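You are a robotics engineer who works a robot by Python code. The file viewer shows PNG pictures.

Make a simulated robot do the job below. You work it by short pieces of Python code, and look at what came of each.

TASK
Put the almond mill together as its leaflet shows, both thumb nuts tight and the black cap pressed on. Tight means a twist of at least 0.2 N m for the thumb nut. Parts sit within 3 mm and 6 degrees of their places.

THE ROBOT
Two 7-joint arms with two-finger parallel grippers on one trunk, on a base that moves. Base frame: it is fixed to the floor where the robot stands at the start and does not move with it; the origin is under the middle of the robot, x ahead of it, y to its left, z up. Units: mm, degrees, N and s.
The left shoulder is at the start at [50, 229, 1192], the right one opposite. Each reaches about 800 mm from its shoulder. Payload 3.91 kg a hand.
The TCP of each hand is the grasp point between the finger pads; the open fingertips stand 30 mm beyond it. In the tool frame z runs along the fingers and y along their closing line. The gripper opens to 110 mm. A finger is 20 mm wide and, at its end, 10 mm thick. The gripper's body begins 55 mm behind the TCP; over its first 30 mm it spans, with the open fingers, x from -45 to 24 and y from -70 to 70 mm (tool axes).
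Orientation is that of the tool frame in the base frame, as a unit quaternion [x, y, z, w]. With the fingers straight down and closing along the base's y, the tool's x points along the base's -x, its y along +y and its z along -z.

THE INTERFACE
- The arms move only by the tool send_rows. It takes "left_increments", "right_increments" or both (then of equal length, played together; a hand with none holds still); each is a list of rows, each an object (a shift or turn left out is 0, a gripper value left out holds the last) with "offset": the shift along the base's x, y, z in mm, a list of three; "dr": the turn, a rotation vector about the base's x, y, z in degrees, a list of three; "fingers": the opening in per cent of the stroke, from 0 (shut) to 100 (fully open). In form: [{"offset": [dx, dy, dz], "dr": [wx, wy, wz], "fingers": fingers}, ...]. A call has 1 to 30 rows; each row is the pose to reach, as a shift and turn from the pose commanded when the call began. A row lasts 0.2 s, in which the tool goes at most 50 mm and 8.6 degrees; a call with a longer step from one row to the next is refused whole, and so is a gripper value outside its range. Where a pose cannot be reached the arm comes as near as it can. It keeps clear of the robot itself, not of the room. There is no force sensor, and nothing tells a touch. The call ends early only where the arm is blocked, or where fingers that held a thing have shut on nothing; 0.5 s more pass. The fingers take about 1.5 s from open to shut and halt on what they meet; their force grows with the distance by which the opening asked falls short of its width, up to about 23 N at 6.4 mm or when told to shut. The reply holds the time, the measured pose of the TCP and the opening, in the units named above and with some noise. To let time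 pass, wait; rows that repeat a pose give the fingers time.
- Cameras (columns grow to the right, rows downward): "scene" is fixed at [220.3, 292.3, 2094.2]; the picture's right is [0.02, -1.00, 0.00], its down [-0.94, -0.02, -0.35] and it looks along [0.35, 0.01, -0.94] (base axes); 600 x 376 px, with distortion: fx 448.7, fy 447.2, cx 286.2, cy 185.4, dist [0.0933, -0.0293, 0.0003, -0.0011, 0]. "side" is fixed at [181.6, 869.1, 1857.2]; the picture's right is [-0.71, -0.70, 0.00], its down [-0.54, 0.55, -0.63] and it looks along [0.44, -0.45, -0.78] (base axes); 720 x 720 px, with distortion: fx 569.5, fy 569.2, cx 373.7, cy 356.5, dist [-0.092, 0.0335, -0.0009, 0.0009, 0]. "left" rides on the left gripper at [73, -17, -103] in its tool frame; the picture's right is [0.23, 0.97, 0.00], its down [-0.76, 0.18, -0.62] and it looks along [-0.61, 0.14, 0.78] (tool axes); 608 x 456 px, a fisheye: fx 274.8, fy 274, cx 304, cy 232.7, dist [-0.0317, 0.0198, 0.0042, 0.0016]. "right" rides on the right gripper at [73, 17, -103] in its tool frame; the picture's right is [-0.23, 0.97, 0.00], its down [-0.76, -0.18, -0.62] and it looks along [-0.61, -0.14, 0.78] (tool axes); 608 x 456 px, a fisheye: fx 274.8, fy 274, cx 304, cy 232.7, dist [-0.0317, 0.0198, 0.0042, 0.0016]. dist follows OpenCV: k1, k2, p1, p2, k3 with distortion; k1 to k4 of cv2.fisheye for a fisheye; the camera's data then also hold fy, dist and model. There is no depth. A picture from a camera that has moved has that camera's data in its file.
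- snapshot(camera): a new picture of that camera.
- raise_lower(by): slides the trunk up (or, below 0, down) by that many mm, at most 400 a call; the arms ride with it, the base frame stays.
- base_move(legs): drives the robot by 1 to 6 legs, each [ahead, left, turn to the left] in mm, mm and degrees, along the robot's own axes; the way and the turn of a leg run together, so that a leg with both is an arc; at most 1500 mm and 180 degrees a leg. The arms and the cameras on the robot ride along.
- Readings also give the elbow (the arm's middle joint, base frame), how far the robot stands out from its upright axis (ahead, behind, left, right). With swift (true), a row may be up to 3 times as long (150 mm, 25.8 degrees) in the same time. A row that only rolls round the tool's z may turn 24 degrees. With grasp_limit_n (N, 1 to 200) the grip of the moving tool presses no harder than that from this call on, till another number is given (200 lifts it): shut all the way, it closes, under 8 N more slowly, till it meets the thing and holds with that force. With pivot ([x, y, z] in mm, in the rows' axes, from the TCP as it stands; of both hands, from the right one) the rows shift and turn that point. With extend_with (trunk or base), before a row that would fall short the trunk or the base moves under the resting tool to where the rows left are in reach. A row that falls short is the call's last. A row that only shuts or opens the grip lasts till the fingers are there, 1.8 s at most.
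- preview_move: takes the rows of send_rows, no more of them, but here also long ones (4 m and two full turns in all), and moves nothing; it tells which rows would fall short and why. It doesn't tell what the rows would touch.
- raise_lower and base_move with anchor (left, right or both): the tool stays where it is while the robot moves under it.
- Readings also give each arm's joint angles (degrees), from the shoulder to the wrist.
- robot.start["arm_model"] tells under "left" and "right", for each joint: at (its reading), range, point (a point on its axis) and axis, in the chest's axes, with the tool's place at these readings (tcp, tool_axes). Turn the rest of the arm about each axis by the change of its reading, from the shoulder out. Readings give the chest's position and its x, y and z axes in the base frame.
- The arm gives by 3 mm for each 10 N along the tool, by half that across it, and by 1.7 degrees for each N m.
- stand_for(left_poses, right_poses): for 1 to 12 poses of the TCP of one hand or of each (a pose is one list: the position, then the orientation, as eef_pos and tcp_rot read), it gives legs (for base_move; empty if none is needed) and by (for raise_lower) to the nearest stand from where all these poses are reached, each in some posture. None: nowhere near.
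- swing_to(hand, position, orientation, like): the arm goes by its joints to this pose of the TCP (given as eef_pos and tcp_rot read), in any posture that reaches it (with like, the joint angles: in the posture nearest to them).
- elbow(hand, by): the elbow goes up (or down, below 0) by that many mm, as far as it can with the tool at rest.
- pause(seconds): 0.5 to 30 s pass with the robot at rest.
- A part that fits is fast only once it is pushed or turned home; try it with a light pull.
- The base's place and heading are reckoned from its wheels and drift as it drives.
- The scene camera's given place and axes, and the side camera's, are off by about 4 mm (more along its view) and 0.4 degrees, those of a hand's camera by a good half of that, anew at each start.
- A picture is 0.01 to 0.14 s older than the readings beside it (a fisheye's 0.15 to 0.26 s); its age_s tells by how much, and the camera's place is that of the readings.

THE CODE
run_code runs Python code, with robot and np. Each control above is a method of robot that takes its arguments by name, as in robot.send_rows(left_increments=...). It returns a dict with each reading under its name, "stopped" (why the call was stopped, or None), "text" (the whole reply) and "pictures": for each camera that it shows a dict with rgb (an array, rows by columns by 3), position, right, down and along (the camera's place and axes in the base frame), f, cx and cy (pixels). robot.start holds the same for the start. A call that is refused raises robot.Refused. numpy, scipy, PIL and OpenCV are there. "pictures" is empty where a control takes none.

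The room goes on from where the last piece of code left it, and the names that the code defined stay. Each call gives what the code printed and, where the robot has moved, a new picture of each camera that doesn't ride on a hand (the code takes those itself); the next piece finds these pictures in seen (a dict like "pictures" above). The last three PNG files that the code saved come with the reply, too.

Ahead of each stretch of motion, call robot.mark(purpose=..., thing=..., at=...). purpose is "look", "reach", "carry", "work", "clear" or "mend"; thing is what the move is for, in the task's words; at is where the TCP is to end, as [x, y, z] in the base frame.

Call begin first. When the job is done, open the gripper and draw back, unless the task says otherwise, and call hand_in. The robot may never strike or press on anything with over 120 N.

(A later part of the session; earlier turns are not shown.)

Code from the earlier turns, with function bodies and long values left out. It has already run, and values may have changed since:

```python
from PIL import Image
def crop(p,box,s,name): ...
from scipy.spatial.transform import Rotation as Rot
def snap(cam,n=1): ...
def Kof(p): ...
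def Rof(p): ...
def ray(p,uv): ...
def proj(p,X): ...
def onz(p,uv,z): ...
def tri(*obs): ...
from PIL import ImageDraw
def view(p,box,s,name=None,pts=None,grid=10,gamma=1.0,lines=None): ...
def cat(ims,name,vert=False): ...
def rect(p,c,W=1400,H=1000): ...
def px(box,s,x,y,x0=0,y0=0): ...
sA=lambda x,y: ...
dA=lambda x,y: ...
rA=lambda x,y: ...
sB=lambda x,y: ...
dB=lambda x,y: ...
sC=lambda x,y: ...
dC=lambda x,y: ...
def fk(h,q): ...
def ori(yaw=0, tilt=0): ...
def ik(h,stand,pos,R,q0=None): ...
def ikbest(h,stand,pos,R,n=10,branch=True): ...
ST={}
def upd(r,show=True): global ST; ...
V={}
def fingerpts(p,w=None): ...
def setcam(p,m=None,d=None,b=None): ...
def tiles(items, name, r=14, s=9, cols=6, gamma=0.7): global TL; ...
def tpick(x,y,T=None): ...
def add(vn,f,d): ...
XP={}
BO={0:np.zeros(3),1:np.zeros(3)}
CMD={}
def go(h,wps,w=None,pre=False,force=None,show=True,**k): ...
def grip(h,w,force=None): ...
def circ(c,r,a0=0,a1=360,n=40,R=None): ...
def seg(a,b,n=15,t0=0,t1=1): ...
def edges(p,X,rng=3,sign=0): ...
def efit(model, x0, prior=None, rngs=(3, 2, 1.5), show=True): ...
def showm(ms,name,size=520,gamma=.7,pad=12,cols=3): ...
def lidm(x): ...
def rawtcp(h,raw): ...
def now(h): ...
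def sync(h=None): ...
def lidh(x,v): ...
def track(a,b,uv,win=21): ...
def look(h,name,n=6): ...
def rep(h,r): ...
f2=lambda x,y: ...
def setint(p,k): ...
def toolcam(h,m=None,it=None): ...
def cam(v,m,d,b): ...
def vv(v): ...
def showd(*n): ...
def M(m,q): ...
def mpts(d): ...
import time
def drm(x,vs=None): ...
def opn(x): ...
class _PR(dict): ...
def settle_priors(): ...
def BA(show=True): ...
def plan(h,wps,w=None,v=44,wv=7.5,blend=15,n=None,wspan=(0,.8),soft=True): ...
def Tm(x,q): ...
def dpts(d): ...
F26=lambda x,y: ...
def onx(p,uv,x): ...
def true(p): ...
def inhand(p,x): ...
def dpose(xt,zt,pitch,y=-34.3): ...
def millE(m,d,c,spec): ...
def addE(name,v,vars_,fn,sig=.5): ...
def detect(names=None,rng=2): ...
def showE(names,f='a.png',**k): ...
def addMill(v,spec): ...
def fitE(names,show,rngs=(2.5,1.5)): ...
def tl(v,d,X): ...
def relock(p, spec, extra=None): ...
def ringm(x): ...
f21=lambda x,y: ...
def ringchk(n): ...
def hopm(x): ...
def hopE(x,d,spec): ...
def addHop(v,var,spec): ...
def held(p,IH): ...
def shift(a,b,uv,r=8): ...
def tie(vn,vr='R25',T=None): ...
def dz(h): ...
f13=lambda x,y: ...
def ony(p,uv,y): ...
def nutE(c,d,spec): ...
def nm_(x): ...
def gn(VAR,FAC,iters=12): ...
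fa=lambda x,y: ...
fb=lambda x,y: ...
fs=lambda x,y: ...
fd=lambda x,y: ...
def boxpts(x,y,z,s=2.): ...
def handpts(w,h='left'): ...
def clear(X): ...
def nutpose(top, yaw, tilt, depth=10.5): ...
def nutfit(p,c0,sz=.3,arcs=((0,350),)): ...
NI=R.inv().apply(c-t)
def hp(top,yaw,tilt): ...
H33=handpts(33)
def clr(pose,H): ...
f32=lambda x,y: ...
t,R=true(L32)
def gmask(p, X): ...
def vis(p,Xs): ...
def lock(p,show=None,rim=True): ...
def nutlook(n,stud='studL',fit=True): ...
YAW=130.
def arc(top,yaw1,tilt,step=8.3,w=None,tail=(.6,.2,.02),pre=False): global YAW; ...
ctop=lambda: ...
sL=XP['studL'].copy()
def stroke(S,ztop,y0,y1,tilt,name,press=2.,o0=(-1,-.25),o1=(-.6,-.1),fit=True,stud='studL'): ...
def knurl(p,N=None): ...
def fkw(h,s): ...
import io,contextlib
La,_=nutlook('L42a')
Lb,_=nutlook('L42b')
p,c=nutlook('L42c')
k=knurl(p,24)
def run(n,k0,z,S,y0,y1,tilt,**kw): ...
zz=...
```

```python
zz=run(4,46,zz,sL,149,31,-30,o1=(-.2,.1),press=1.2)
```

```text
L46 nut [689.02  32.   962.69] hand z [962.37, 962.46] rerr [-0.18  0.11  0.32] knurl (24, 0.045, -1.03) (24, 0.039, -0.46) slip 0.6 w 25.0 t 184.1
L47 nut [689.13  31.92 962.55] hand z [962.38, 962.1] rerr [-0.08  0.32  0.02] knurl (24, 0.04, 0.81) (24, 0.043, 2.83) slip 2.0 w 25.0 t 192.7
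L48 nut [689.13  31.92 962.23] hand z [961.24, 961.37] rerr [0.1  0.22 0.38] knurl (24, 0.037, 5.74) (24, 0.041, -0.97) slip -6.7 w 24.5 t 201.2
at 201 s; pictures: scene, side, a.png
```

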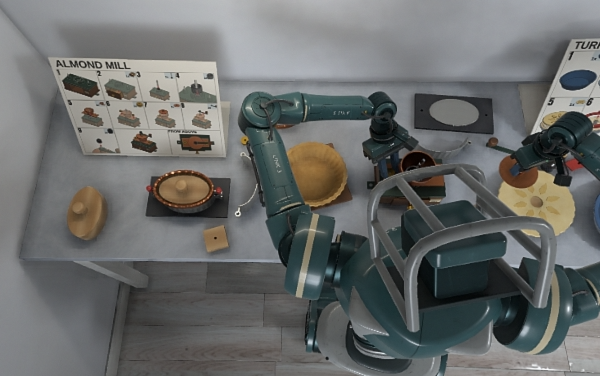

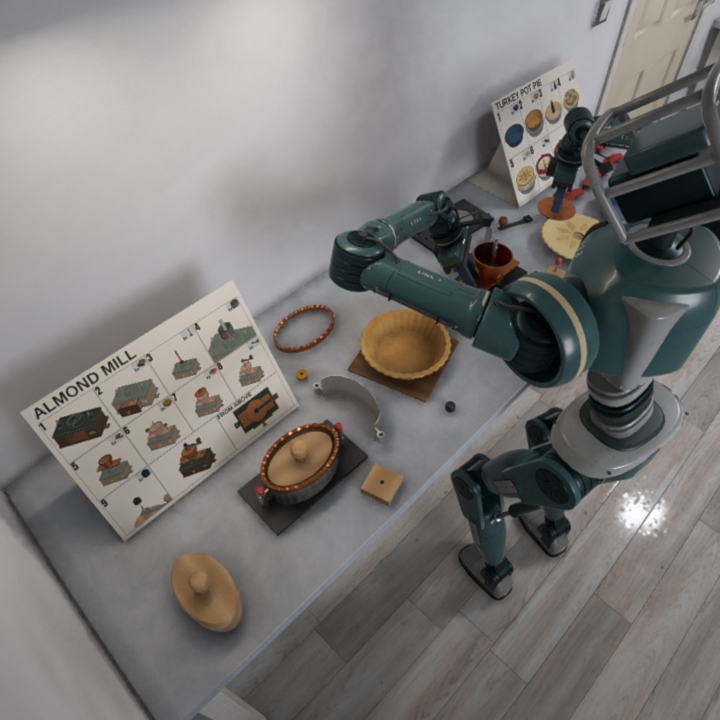

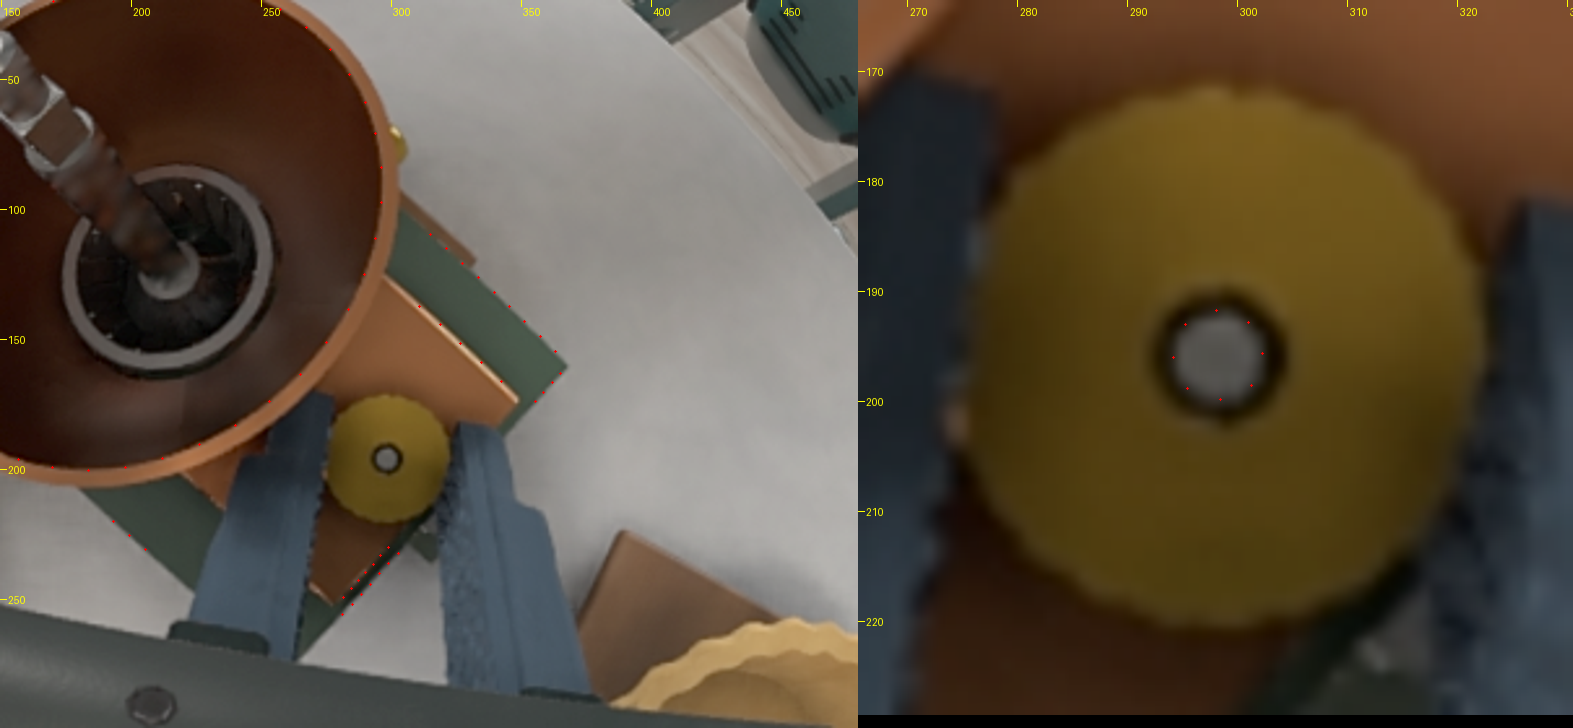

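```python
print(zz,YAW,sL,ctop())
robot.mark(purpose='work',thing='left thumb nut',at=hp([sL[0],sL[1],959.7],31,-30)[0].round(0).tolist())
z2=run(1,49,zz,sL,68.5,31,-30,o1=(-.2,.1),press=0.8)
cat([view(V[n],(230,110,390,270),5,gamma=.8) for n in('L49a','L49b')],'a.png')
```

```text
960.54 31 [688.983  31.943 960.363] [688.783  32.043 959.7  ]
L49 nut [689.05  31.95 962.11] hand z [961.25, 961.18] rerr [0.08 0.15 0.13] knurl (24, 0.047, 6.72) (24, 0.039, 3.4) slip -3.3 w 24.7 t 205.9
at 206 s; pictures: scene, side, a.png
```

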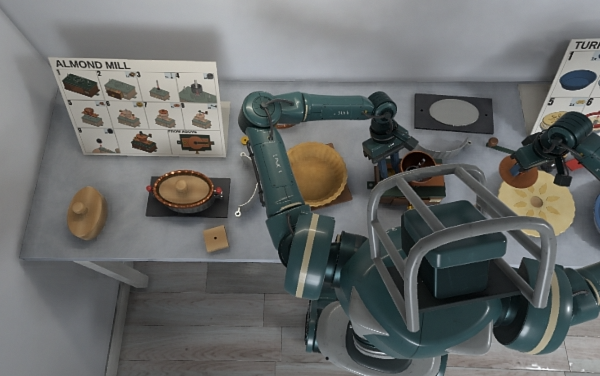

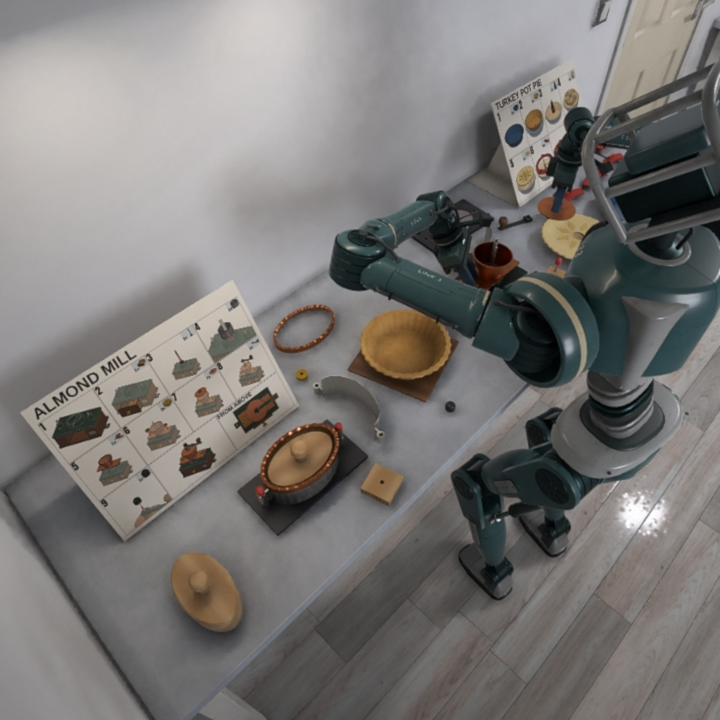

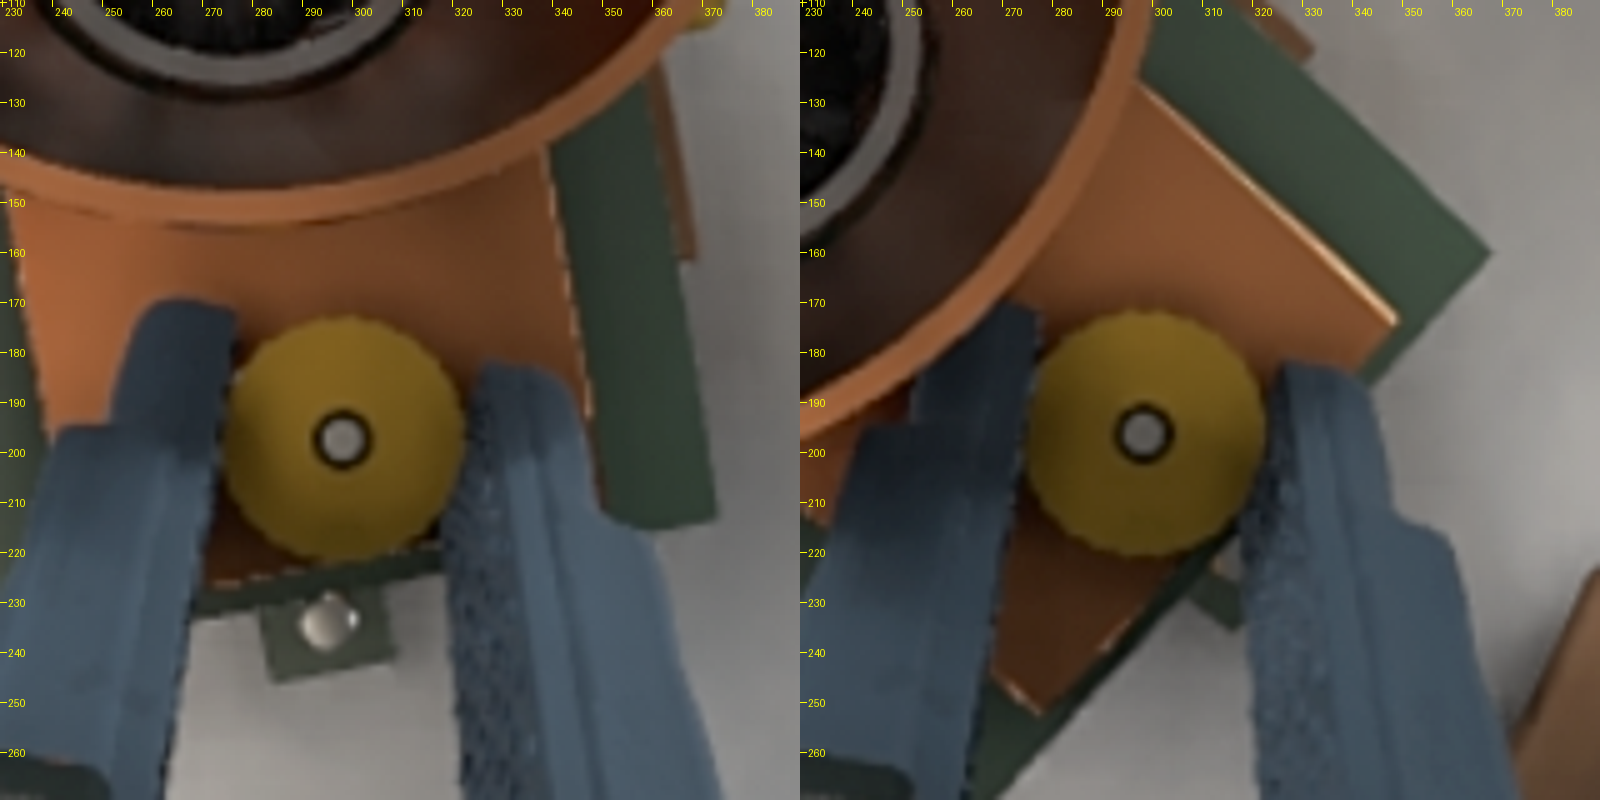

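```python
from scipy.ndimage import map_coordinates, gaussian_filter
def unwrap(p,rs=np.arange(4,11.6,.4)):
    t,R=true(p); c=efit(lambda x:[(p,circ(x,13.06,0,350,44))],t+R.apply(NI),[3,3,3],show=False)
    a=np.radians(np.arange(0,360,2)); X=np.stack([c[0]+rs[:,None]*np.cos(a),c[1]+rs[:,None]*np.sin(a),c[2]+0*rs[:,None]*a],-1).reshape(-1,3)
    u=proj(p,X); g=p['rgb'].astype(float)[...,:2].sum(2); I=np.log(map_coordinates(g,[u[:,1],u[:,0]],order=1)).reshape(len(rs),-1)
    return c,I-gaussian_filter(I,(4,8),mode=('nearest','wrap'))
names=[n for n in V if n[0]=='L' and n[-1] in 'ab' and n[1:-1].isdigit() and int(n[1:-1])>=40]
U={}
for n in names:
    c,U[n]=unwrap(V[n]); p=V[n]; fw=true(p)[1].apply([-1,0,0]); y=np.degrees(np.arctan2(fw[1],fw[0])); k=knurl(p,24)
    print(n,c.round(2),'yaw',round(y,2),'knurl',k,'world',round((k[2]+y)%15,1),'w',p['w'],U[n].std().round(4))
im=np.vstack([np.vstack([U[n],np.zeros((2,180))-1]) for n in names]); Image.fromarray(np.clip(128+im*6000,0,255).astype(np.uint8)).resize((180*5,im.shape[0]*3)).save('a.png')
p=V['L49b']; g=p['rgb'].astype(float)[165:230,265:330,:2].sum(2); Image.fromarray(np.clip(128+(g-gaussian_filter(g,3))*30,0,255).astype(np.uint8)).resize((780,780),Image.BICUBIC).save('b.png')
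```

```text
L40a [688.85  31.99 964.88] yaw 147.0 knurl (24, 0.032, 2.5) world 14.5 w 25.0 0.024
L40b [688.96  32.03 964.36] yaw 33.12 knurl (24, 0.043, 3.43) world 6.6 w 24.8 0.0317
L41a [688.84  31.96 964.07] yaw 147.13 knurl (24, 0.024, -5.45) world 6.7 w 24.7 0.0274
L41b [689.09  32.07 964.23] yaw 33.16 knurl (24, 0.038, -2.49) world 0.7 w 24.1 0.0326
L42a [688.75  31.98 964.01] yaw 147.15 knurl (24, 0.039, 2.88) world 0.0 w 24.4 0.027
L42b [688.83  31.89 963.54] yaw 124.83 knurl (24, 0.037, 2.68) world 7.5 w 24.4 0.0357
L43a [688.79  31.97 963.55] yaw 148.2 knurl (24, 0.032, -7.39) world 5.8 w 24.9 0.0254
L43b [688.99  32.04 963.59] yaw 32.29 knurl (24, 0.029, 4.53) world 6.8 w 24.8 0.0311
L44a [688.9   32.   963.43] yaw 148.04 knurl (24, 0.039, -5.54) world 7.5 w 24.9 0.0251
L44b [689.1   31.98 963.29] yaw 31.91 knurl (24, 0.027, -6.03) world 10.9 w 24.8 0.0309
L45a [688.84  32.   963.11] yaw 148.24 knurl (24, 0.039, -3.34) world 9.9 w 24.8 0.0246
L45b [688.98  31.95 962.85] yaw 31.95 knurl (24, 0.041, -3.41) world 13.5 w 24.9 0.0317
L46a [688.83  31.94 962.86] yaw 149.33 knurl (24, 0.045, -1.03) world 13.3 w 25.0 0.024
L46b [689.03  31.98 962.72] yaw 31.27 knurl (24, 0.039, -0.46) world 0.8 w 25.0 0.0317
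L47a [688.85  32.   962.57] yaw 149.36 knurl (24, 0.04, 0.81) world 0.2 w 24.9 0.0242
L47b [689.16  31.88 962.69] yaw 31.07 knurl (24, 0.043, 2.83) world 3.9 w 25.0 0.0317
L48a [688.84  31.95 962.1 ] yaw 149.27 knurl (24, 0.037, 5.74) world 5.0 w 25.0 0.0249
L48b [689.11  31.94 962.2 ] yaw 31.5 knurl (24, 0.041, -0.97) world 0.5 w 24.5 0.0317
L49a [688.85  31.9  962.16] yaw 68.71 knurl (24, 0.047, 6.72) world 0.4 w 24.6 0.0332
L49b [689.07  31.94 962.08] yaw 31.21 knurl (24, 0.039, 3.4) world 4.6 w 24.7 0.0311
at 206 s; pictures: a.png, b.png
```

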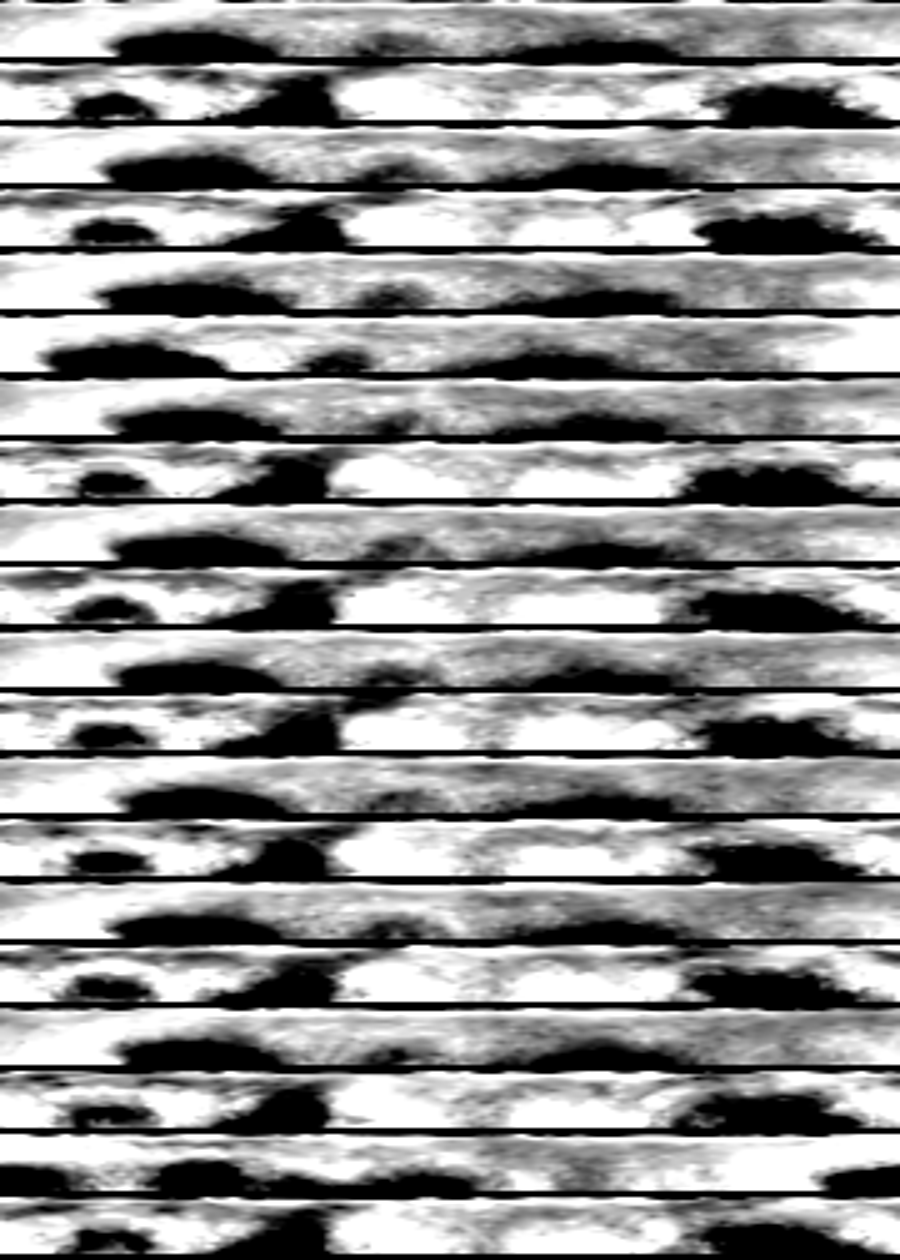

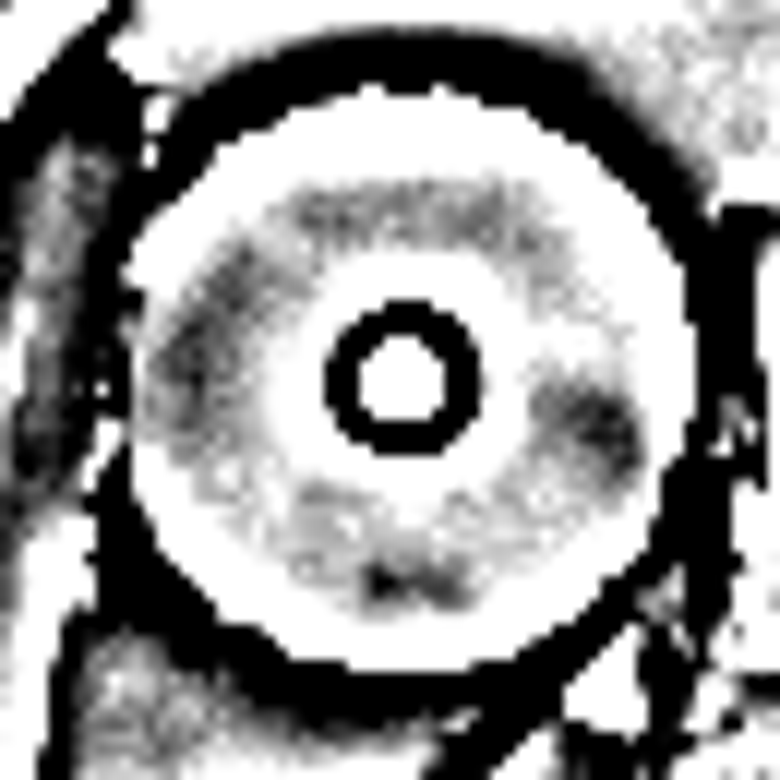

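```python
def wk(*ns):
    for n in ns:
        p=V[n]; t,R=true(p); c=efit(lambda x:[(p,circ(x,13.06,0,350,44))],t+R.apply(NI),[3,3,3],show=False); fw=R.apply([-1,0,0]); y=np.degrees(np.arctan2(fw[1],fw[0])); k=knurl(p,24)
        re=(Rot.from_quat(p['st']['left_tcp_rot'])*p['cmd'][1].inv()).as_rotvec(degrees=True)
        print(n,c.round(2),'yaw',round(y,2),'knurl',k,'world',round((k[2]+y)%15,1),'w',p['w'],'read rerr',re.round(2))
z2=run(1,50,zz-.1,sL,143.5,31,-30,o1=(-.2,.1),press=1.0)
wk('L46b','L47b','L48b','L49b','L50a','L50b')
```

```text
L50 nut [688.97  31.88 962.34] hand z [960.48, 960.85] rerr [-0.02  0.21  0.3 ] knurl (24, 0.034, -3.84) (24, 0.039, 3.0) slip 6.8 w 24.9 t 214.2
L46b [689.03  31.98 962.72] yaw 31.27 knurl (24, 0.039, -0.46) world 0.8 w 25.0 read rerr [-0.22  0.03  0.06]
L47b [689.16  31.88 962.69] yaw 31.07 knurl (24, 0.043, 2.83) world 3.9 w 25.0 read rerr [-0.26  0.48 -0.11]
L48b [689.11  31.94 962.2 ] yaw 31.5 knurl (24, 0.041, -0.97) world 0.5 w 24.5 read rerr [0.15 0.14 0.18]
L49b [689.07  31.94 962.08] yaw 31.21 knurl (24, 0.039, 3.4) world 4.6 w 24.7 read rerr [ 0.05  0.19 -0.17]
L50a [688.78  31.94 961.8 ] yaw 143.6 knurl (24, 0.034, -3.84) world 4.8 w 24.7 read rerr [ 0.04  0.07 -0.07]
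L50b [688.97  31.88 962.34] yaw 31.35 knurl (24, 0.039, 3.0) world 4.4 w 24.9 read rerr [-0.06  0.19  0.34]
at 214 s; pictures: scene, side, a.png
```

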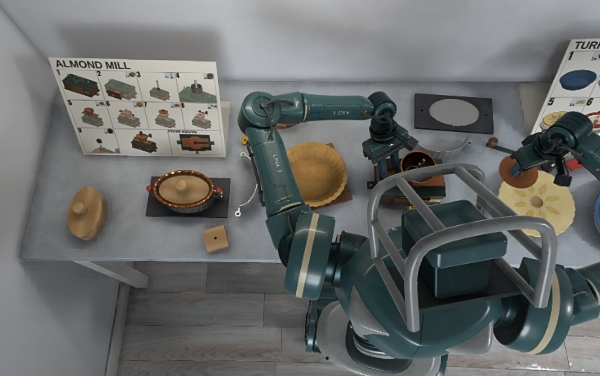

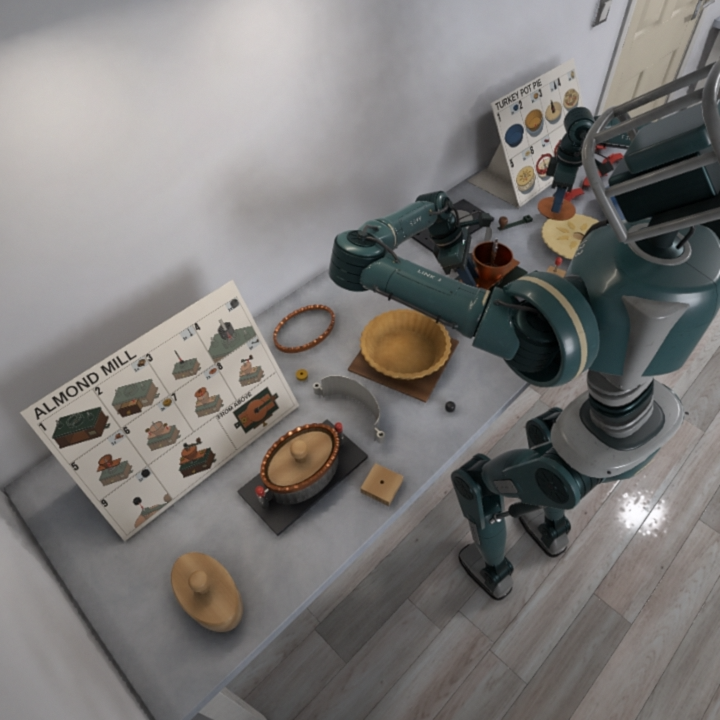

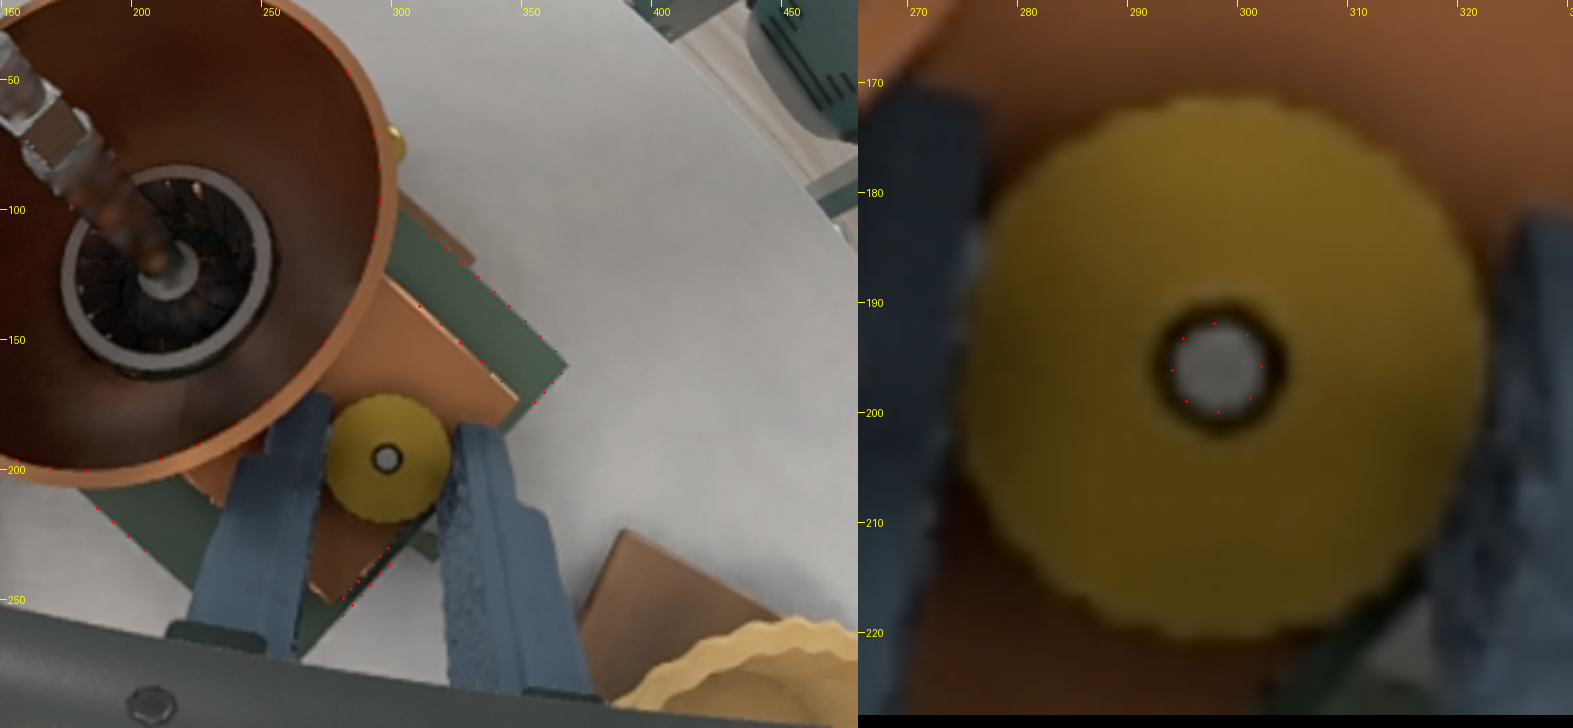

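```python
import linecache
pa=lock(look('left','L51a',16))
robot.mark(purpose='clear',thing='left thumb nut',at=[730,70,1080])
grip('left',32)
time.sleep(0.3) if 'time' in globals() else None
pb=lock(look('left','L51b',16))
def relpose(pa,pb):
    ta,Ra=true(pa); tb,Rb=true(pb); print('dt',(tb-ta).round(2),'dr',(Rb*Ra.inv()).as_rotvec(degrees=True).round(3))
relpose(pa,pb); print(pa['st']['left_joint angles'],pb['st']['left_joint angles'])
wk('L51a','L51b')
import cv2
def flowrot(pa,pb,mask=None):
    ga,gb=[cv2.cvtColor(np.clip(p['rgb'],0,255).astype(np.uint8),cv2.COLOR_RGB2GRAY) for p in(pa,pb)]
    m=np.zeros_like(ga); m[:245]=255; m[165:,215:390]=0
    if mask is not None: m=mask
    u=cv2.goodFeaturesToTrack(ga,200,.02,6,mask=m); v,s,e=cv2.calcOpticalFlowPyrLK(ga,gb,u,None,winSize=(13,13),maxLevel=1,criteria=(3,50,.001)); u=u[s[:,0]>0,0].astype(float); v=v[s[:,0]>0,0].astype(float)
    return u,v
u,v=flowrot(pa,pb)
im=Image.fromarray(np.clip(pb['rgb'],0,255).astype(np.uint8)).resize((1216,912)); d=ImageDraw.Draw(im)
for a,b in zip(u,v): d.line([*(a*2),*(a*2+(b-a)*20)],fill='red'); d.ellipse([*(a*2-2),*(a*2+2)],fill='yellow')
im.save('a.png')
```

```text
[-0.71  0.2   0.33  0.07  0.    0.01] +- [0.07 0.04 0.09 0.05 0.05 0.05] med px 0.1 n [9, 4, 4, 7, 5, 7, 31, 10]
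  true-cmd [ 0.08 -0.08  1.38] [-0.02  0.22  0.3 ]
t 214.8 left cmd [698.9  38.  980.7] cam- [-0.3 -0.3  0.8] rd- [ 0.5  0.  -1.7] fk- [-0.3  0.5 -2.5] rerr [ 0.06  0.29 -0.13] w 31.8 q [  98.   33. -108.  103.  -56.   67.  -79.] up 96.0
[ 0.29 -0.15  0.57 -0.02 -0.06 -0.05] +- [0.08 0.04 0.09 0.04 0.07 0.07] med px 0.11 n [9, 4, 7, 5, 7, 31, 10]
  true-cmd [ 0.37 -0.32  0.15] [ 0.04  0.23 -0.18]
dt [ 0.29 -0.24 -1.23] dr [ 0.063  0.014 -0.486]
[98.3, 33.4, -108.3, 103.6, -55.6, 66.3, -78.5] [98.1, 33.2, -108.3, 103.4, -55.7, 66.6, -79.1]
L51a [688.97  31.87 962.41] yaw 31.36 knurl (24, 0.041, 3.16) world 4.5 w 24.9 read rerr [-0.06  0.19  0.34]
L51b [688.92  31.9  962.64] yaw 30.91 knurl (24, 0.051, 3.58) world 4.5 w 31.8 read rerr [ 0.02  0.3  -0.18]
at 215 s; pictures: scene, side, a.png
```

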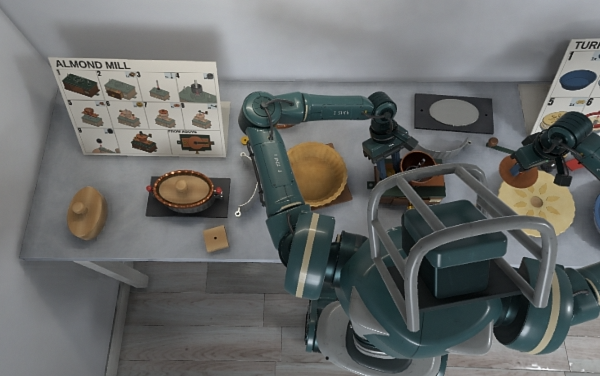

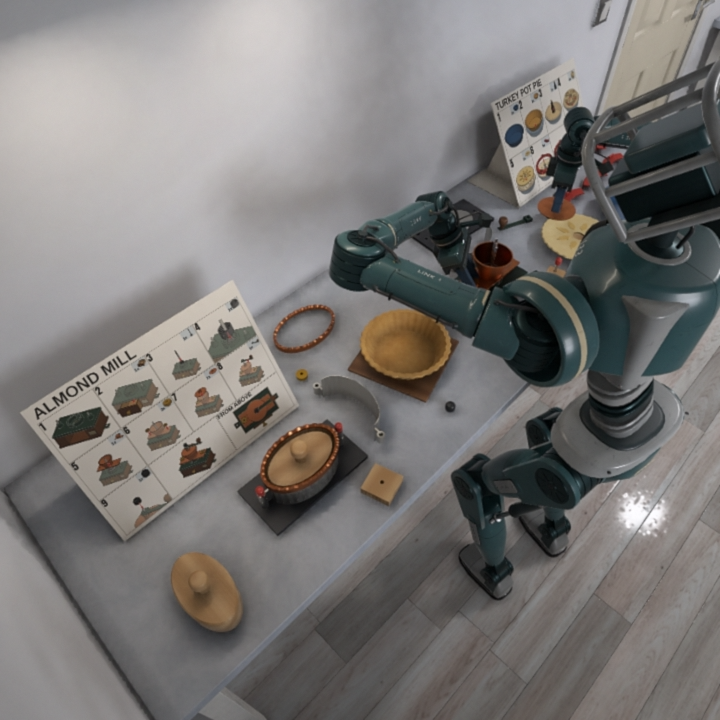

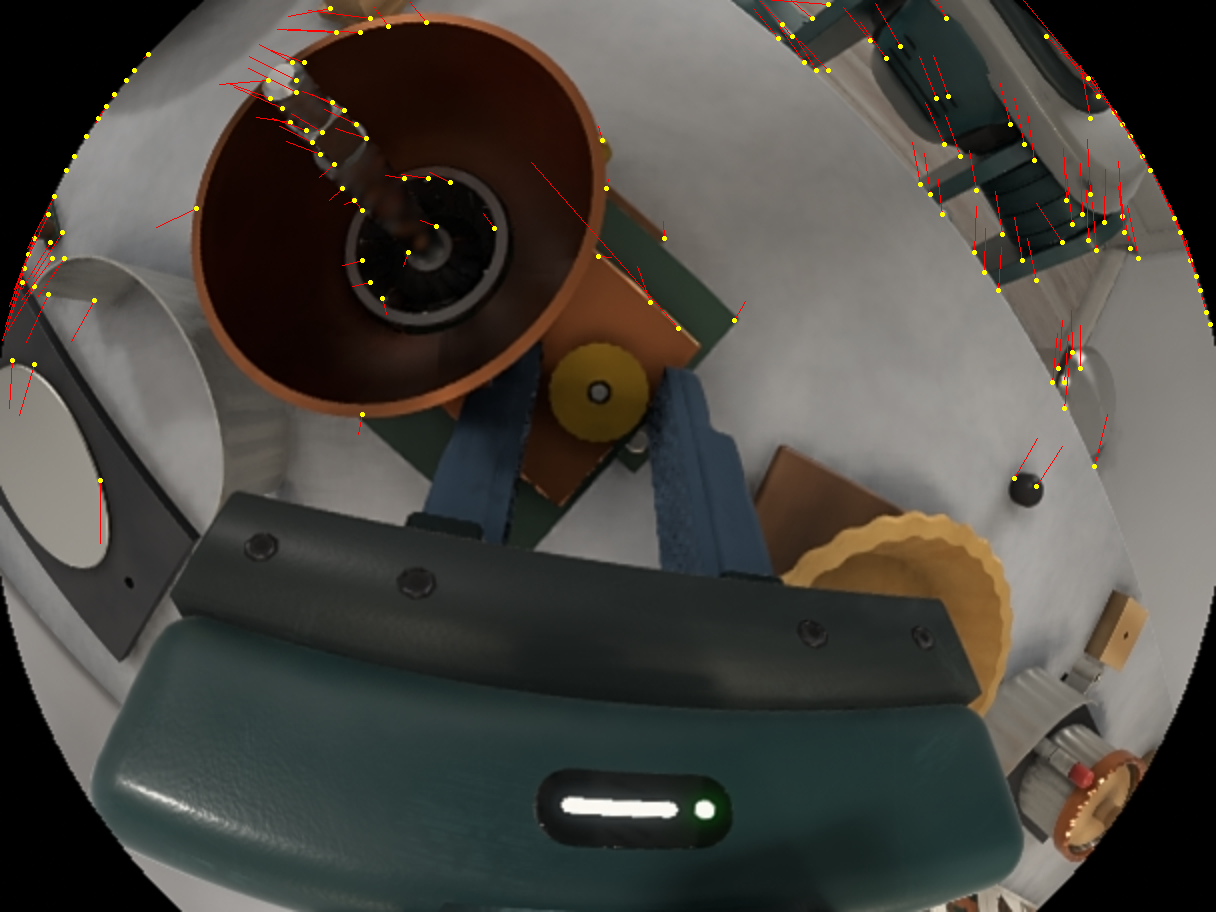

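```python
p0,R0c=CMD['left']
for s in (0,5,10,20,30,45,60): print(s,clr((p0+np.array([.3,.55,.78])*s,R0c),H33))
gB,RB=nutpose(XP['nutB'],90,30); print(gB,XP['nutB'])
preB=gB+np.array([0,-18,36])
go('left',[(p0+np.array([.3,.55,.78])*60,None),((790,300,1040),ori(82,22)),(preB,RB)],w=42,wspan=(.3,.8),pre=True)
```

```text
0 5.1
5 6.3
10 7.6
20 10.6
30 14.8
45 18.6
60 26.0
[823.743 429.487 895.229] [823.743 441.076 873.449]
every row is in reach
at 215 s; pictures: scene, side
```

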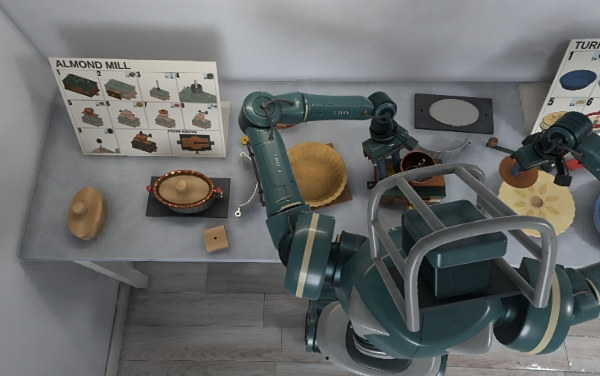

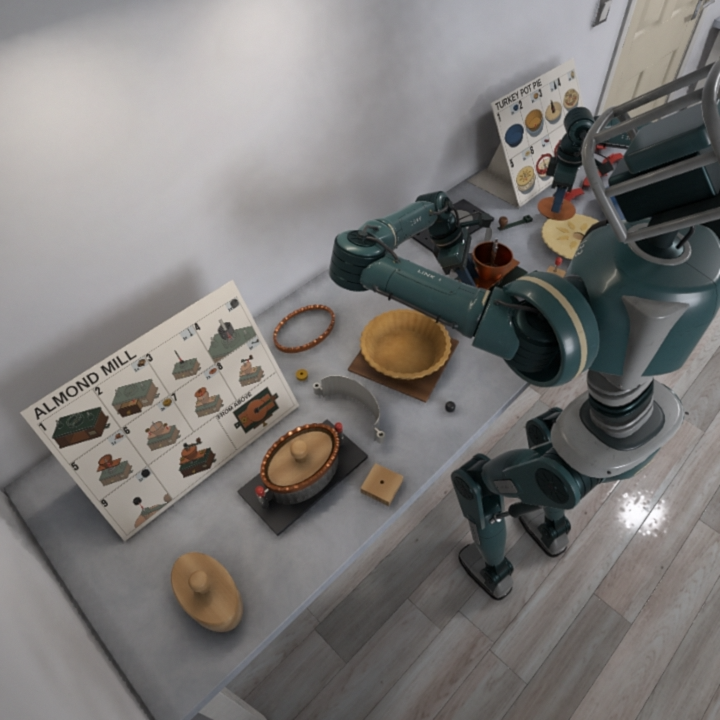

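```python
def poses(h,wps,**k):
    rows,end=plan(h,wps,**k); p0,R0_=CMD[h]
    return [(p0+np.array(r['offset']),Rot.from_rotvec(r['dr'],degrees=True)*R0_) for r in rows]
wps=[(p0+np.array([.3,.55,.78])*65,None),((790,300,1040),ori(82,22)),(preB,RB)]
cc=[]
for ps in poses('left',wps):
    c=ps[0]+ps[1].apply([73,-17,-103]); cc.append((clr(ps,H33),round(clear(c[None])),c.round().tolist()))
print(cc)
assert min(c[0] for c in cc)>5 and min(c[1] for c in cc)>60
robot.mark(purpose='reach',thing='second thumb nut',at=gB.round().tolist())
go('left',wps,w=42,wspan=(.3,.8))
p=look('left','L52',8); view(p,(0,0,608,456),2,'a.png',pts=np.vstack([circ(XP['nutB'],13.06),circ(XP['nutB']-[0,0,13.4],13.06,180,360,12)]),grid=50,gamma=.8)
```

```text
[(11.1, 96, [704.0, 29.0, 1123.0]), (27.6, 133, [715.0, 51.0, 1151.0]), (53.8, 146, [720.0, 65.0, 1156.0]), (80.7, 154, [724.0, 77.0, 1154.0]), (108.1, 162, [728.0, 90.0, 1150.0]), (136.0, 170, [734.0, 103.0, 1146.0]), (150.0, 177, [741.0, 116.0, 1142.0]), (155.6, 183, [749.0, 129.0, 1136.0]), (164.2, 191, [758.0, 144.0, 1130.0]), (174.9, 200, [768.0, 159.0, 1123.0]), (185.8, 212, [779.0, 174.0, 1116.0]), (199.2, 226, [791.0, 192.0, 1106.0]), (213.9, 242, [804.0, 218.0, 1078.0]), (229.8, 264, [817.0, 245.0, 1045.0]), (253.0, 291, [830.0, 273.0, 1012.0]), (269.7, 310, [837.0, 289.0, 993.0]), (276.3, 317, [840.0, 296.0, 985.0]), (277.5, 318, [841.0, 297.0, 984.0]), (277.6, 318, [841.0, 297.0, 984.0])]
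t 218.9 left cmd [823.7 411.5 931.2] cam- [-1.3 -0.8  1.6] rd- [-1.1 -0.3 -0.7] fk- [ 0.4  1.4 -0.7] rerr [ 0.05  0.06 -0.18] w 43.0 q [ 103.   64. -124.  102. -108.   91.  -38.] up 96.0
at 219 s; pictures: scene, side, a.png
```

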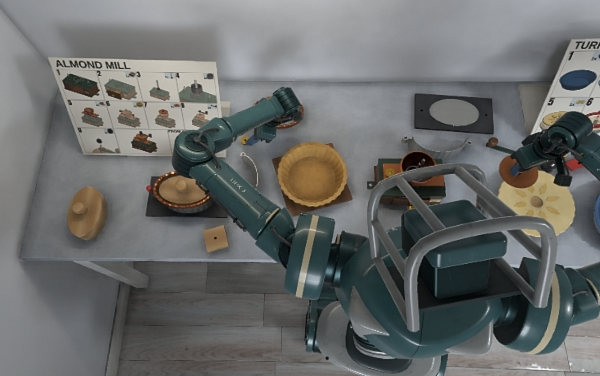

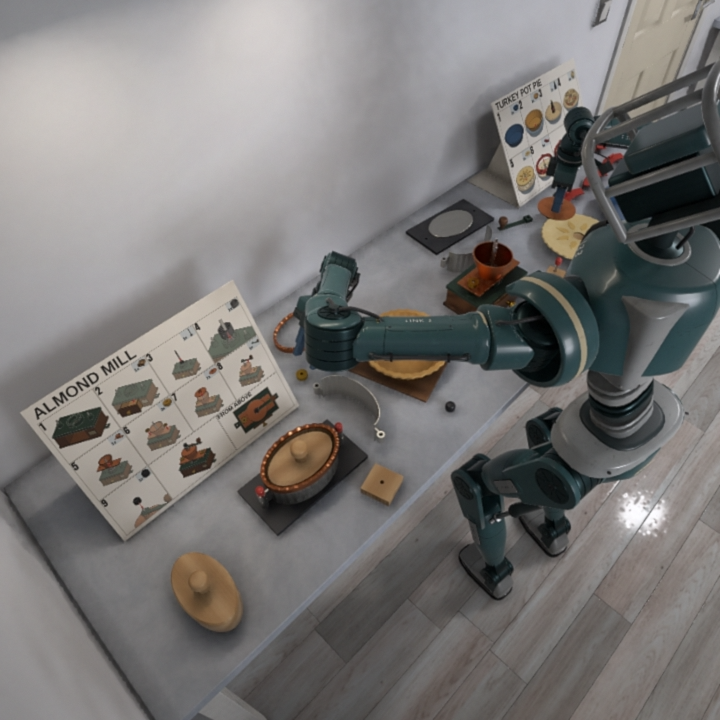

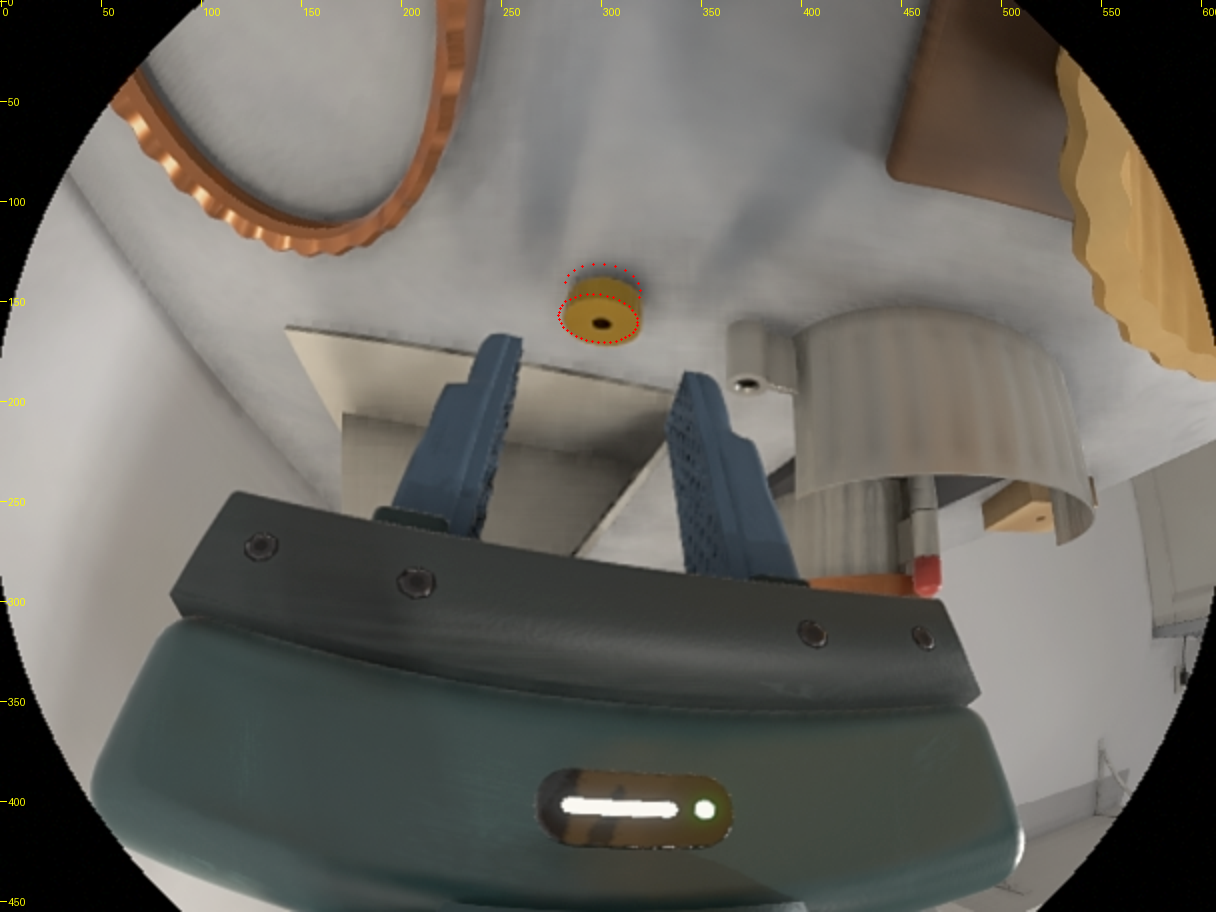

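```python
def nutE(p,x):
    az=np.degrees(np.arctan2(*(p['position']-x[:3])[1::-1]))
    return [(p,circ(x[:3],13.06,az+95,az+265,24)),(p,circ(x[:3]-[0,0,x[3]],13.06,az-75,az+75,20)),(p,circ(x[:3],3.,0,340,18))]
c0=onz(p,(300,161),873.4); x=efit(lambda x:nutE(p,x),np.r_[c0,10],[5,5,5,3]); 
cat([view(p,(270,125,332,182),13,gamma=.8),view(p,(270,125,332,182),13,gamma=.8,pts=np.vstack([m[1] for m in nutE(p,x)]))],'a.png'); print(c0)
s=look('side','S52',8); view(s,(435,230,535,330),9,'b.png',gamma=.8)
```

```text
[822.07 443.5  873.09   9.36] +- [0.12 1.08 0.76 0.27] med px 0.1 n [24, 20, 18]
[822.444 442.614 873.4  ]
at 219 s; pictures: a.png, b.png
```

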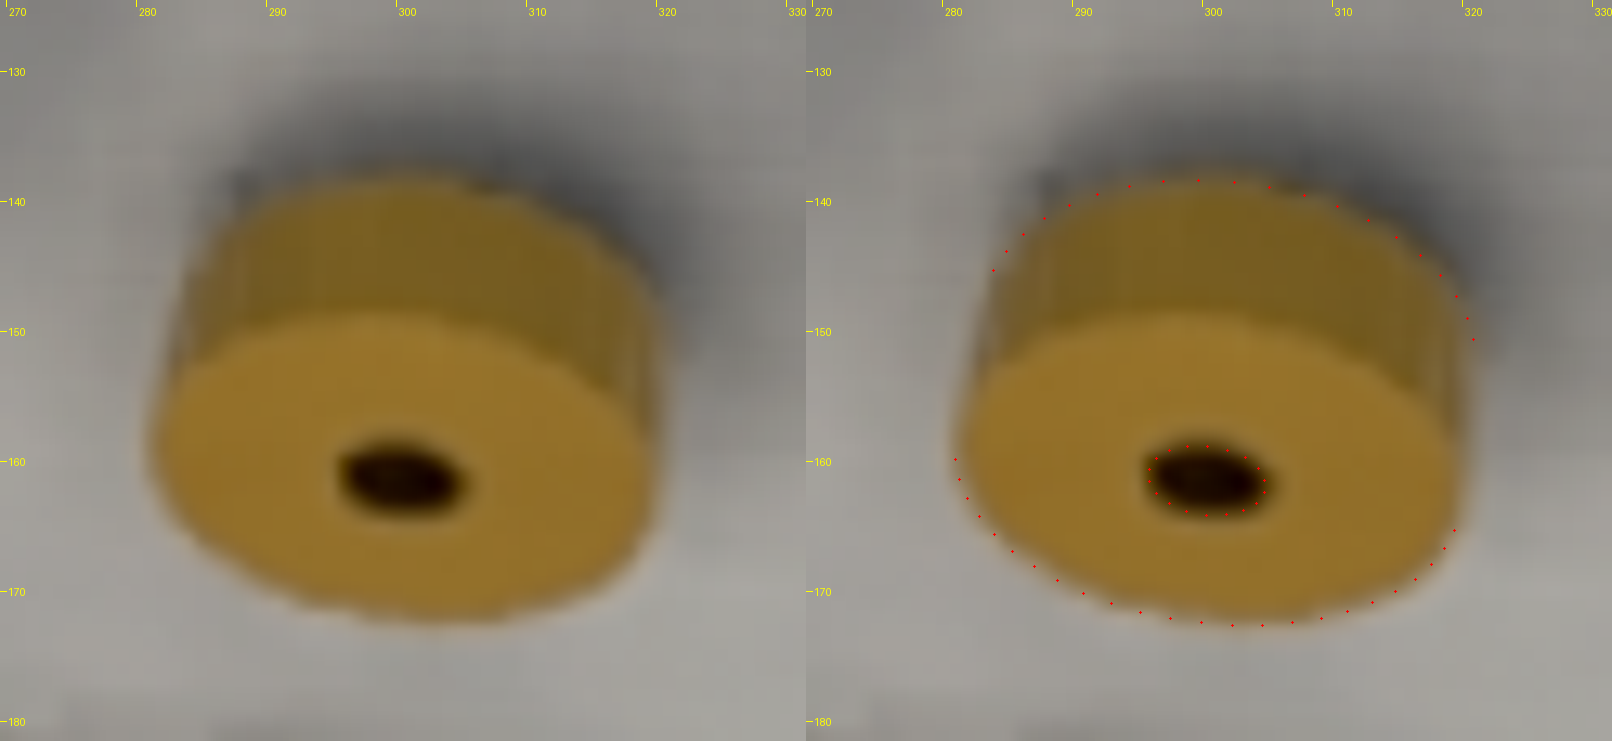

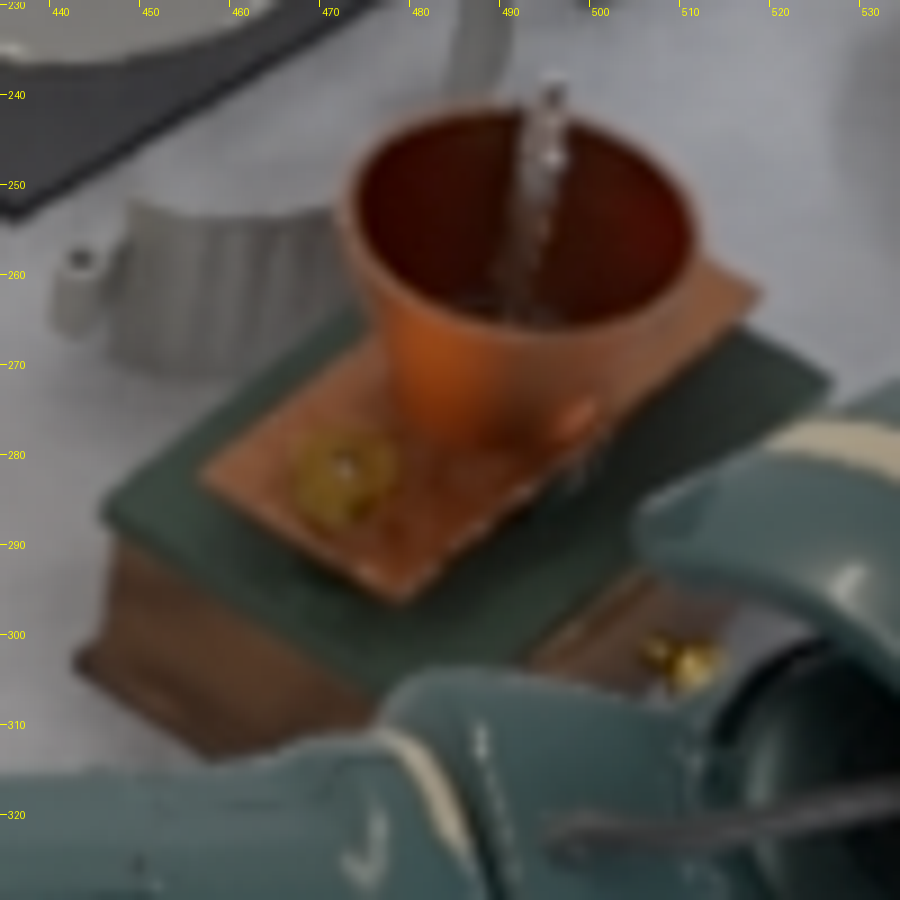

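```python
off=true(p)[0]-CMD['left'][0]; print(off)
gB,RB=nutpose(np.array([822.2,443.2,873.3])-off,90,30)
go('left',[(gB,RB)],w=36,v=25)
p=look('left','L53',8); x=efit(lambda x:nutE(p,x),np.r_[822.2,443.2,873.3,9.3],[3,3,3,.1],rngs=(5,3,1.5)); t,R=true(p); print('in tool',R.inv().apply(x[:3]-t).round(2),'wanted',RB.inv().apply(-nutpose([0,0,0],90,30)[0]).round(2))
view(p,(220,130,390,270),6,'a.png',gamma=.8,pts=np.vstack([m[1] for m in nutE(p,x)]))
```

```text
Traceback (most recent call last):
  File "code92", line 1, in <module>
    off=true(p)[0]-CMD['left'][0]; print(off)
        ~~~~^^^
  File "code34", line 2, in true
    def true(p): return p['tcp']+p['d'][:3],Rot.from_rotvec(p['d'][3:],degrees=True)*p['R']
                                 ~^^^^^
KeyError: 'd'
at 219 s; pictures: none, as the robot has not moved
```

```python
def true(p):
    d=p.get('d',np.zeros(6)); return p['tcp']+d[:3],Rot.from_rotvec(d[3:],degrees=True)*p['R']
print(BO)
off=true(p)[0]-CMD['left'][0]; print(off)
gB,RB=nutpose(np.array([822.2,443.2,873.3])-off,90,30)
go('left',[(gB,RB)],w=36,v=25)
p=look('left','L53',8); x=efit(lambda x:nutE(p,x),np.r_[822.2,443.2,873.3,9.3],[3,3,3,.1],rngs=(5,3,1.5)); t,R=true(p); print('in tool',R.inv().apply(x[:3]-t).round(2),'wanted',RB.inv().apply(-nutpose([0,0,0],90,30)[0]).round(2))
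view(p,(220,130,390,270),6,'a.png',gamma=.8,pts=np.vstack([m[1] for m in nutE(p,x)]))
```

```text
{0: array([ 2.59 , -0.699,  0.013]), 1: array([ 0.232, -0.002,  0.026]), 2: array([-0., -0., -0.])}
[-1.243 -0.527  0.432]
t 220.2 left cmd [823.4 432.1 894.6] cam- [ 0.2  0.  -0.2] rd- [ 0.2  0.2 -0.8] fk- [ 1.9  0.9 -1.4] rerr [ 0.08  0.11 -0.18] w 37.1 q [  98.   64. -125.   98. -111.   85.  -39.] up 96.0
[823.1  443.6  872.91   9.25] +- [0.08 0.52 0.29 0.1 ] med px 0.1 n [24, 20, 18]
in tool [ 0.78  0.53 24.04] wanted [ 0.85 -0.   24.66]
at 220 s; pictures: scene, side, a.png
```

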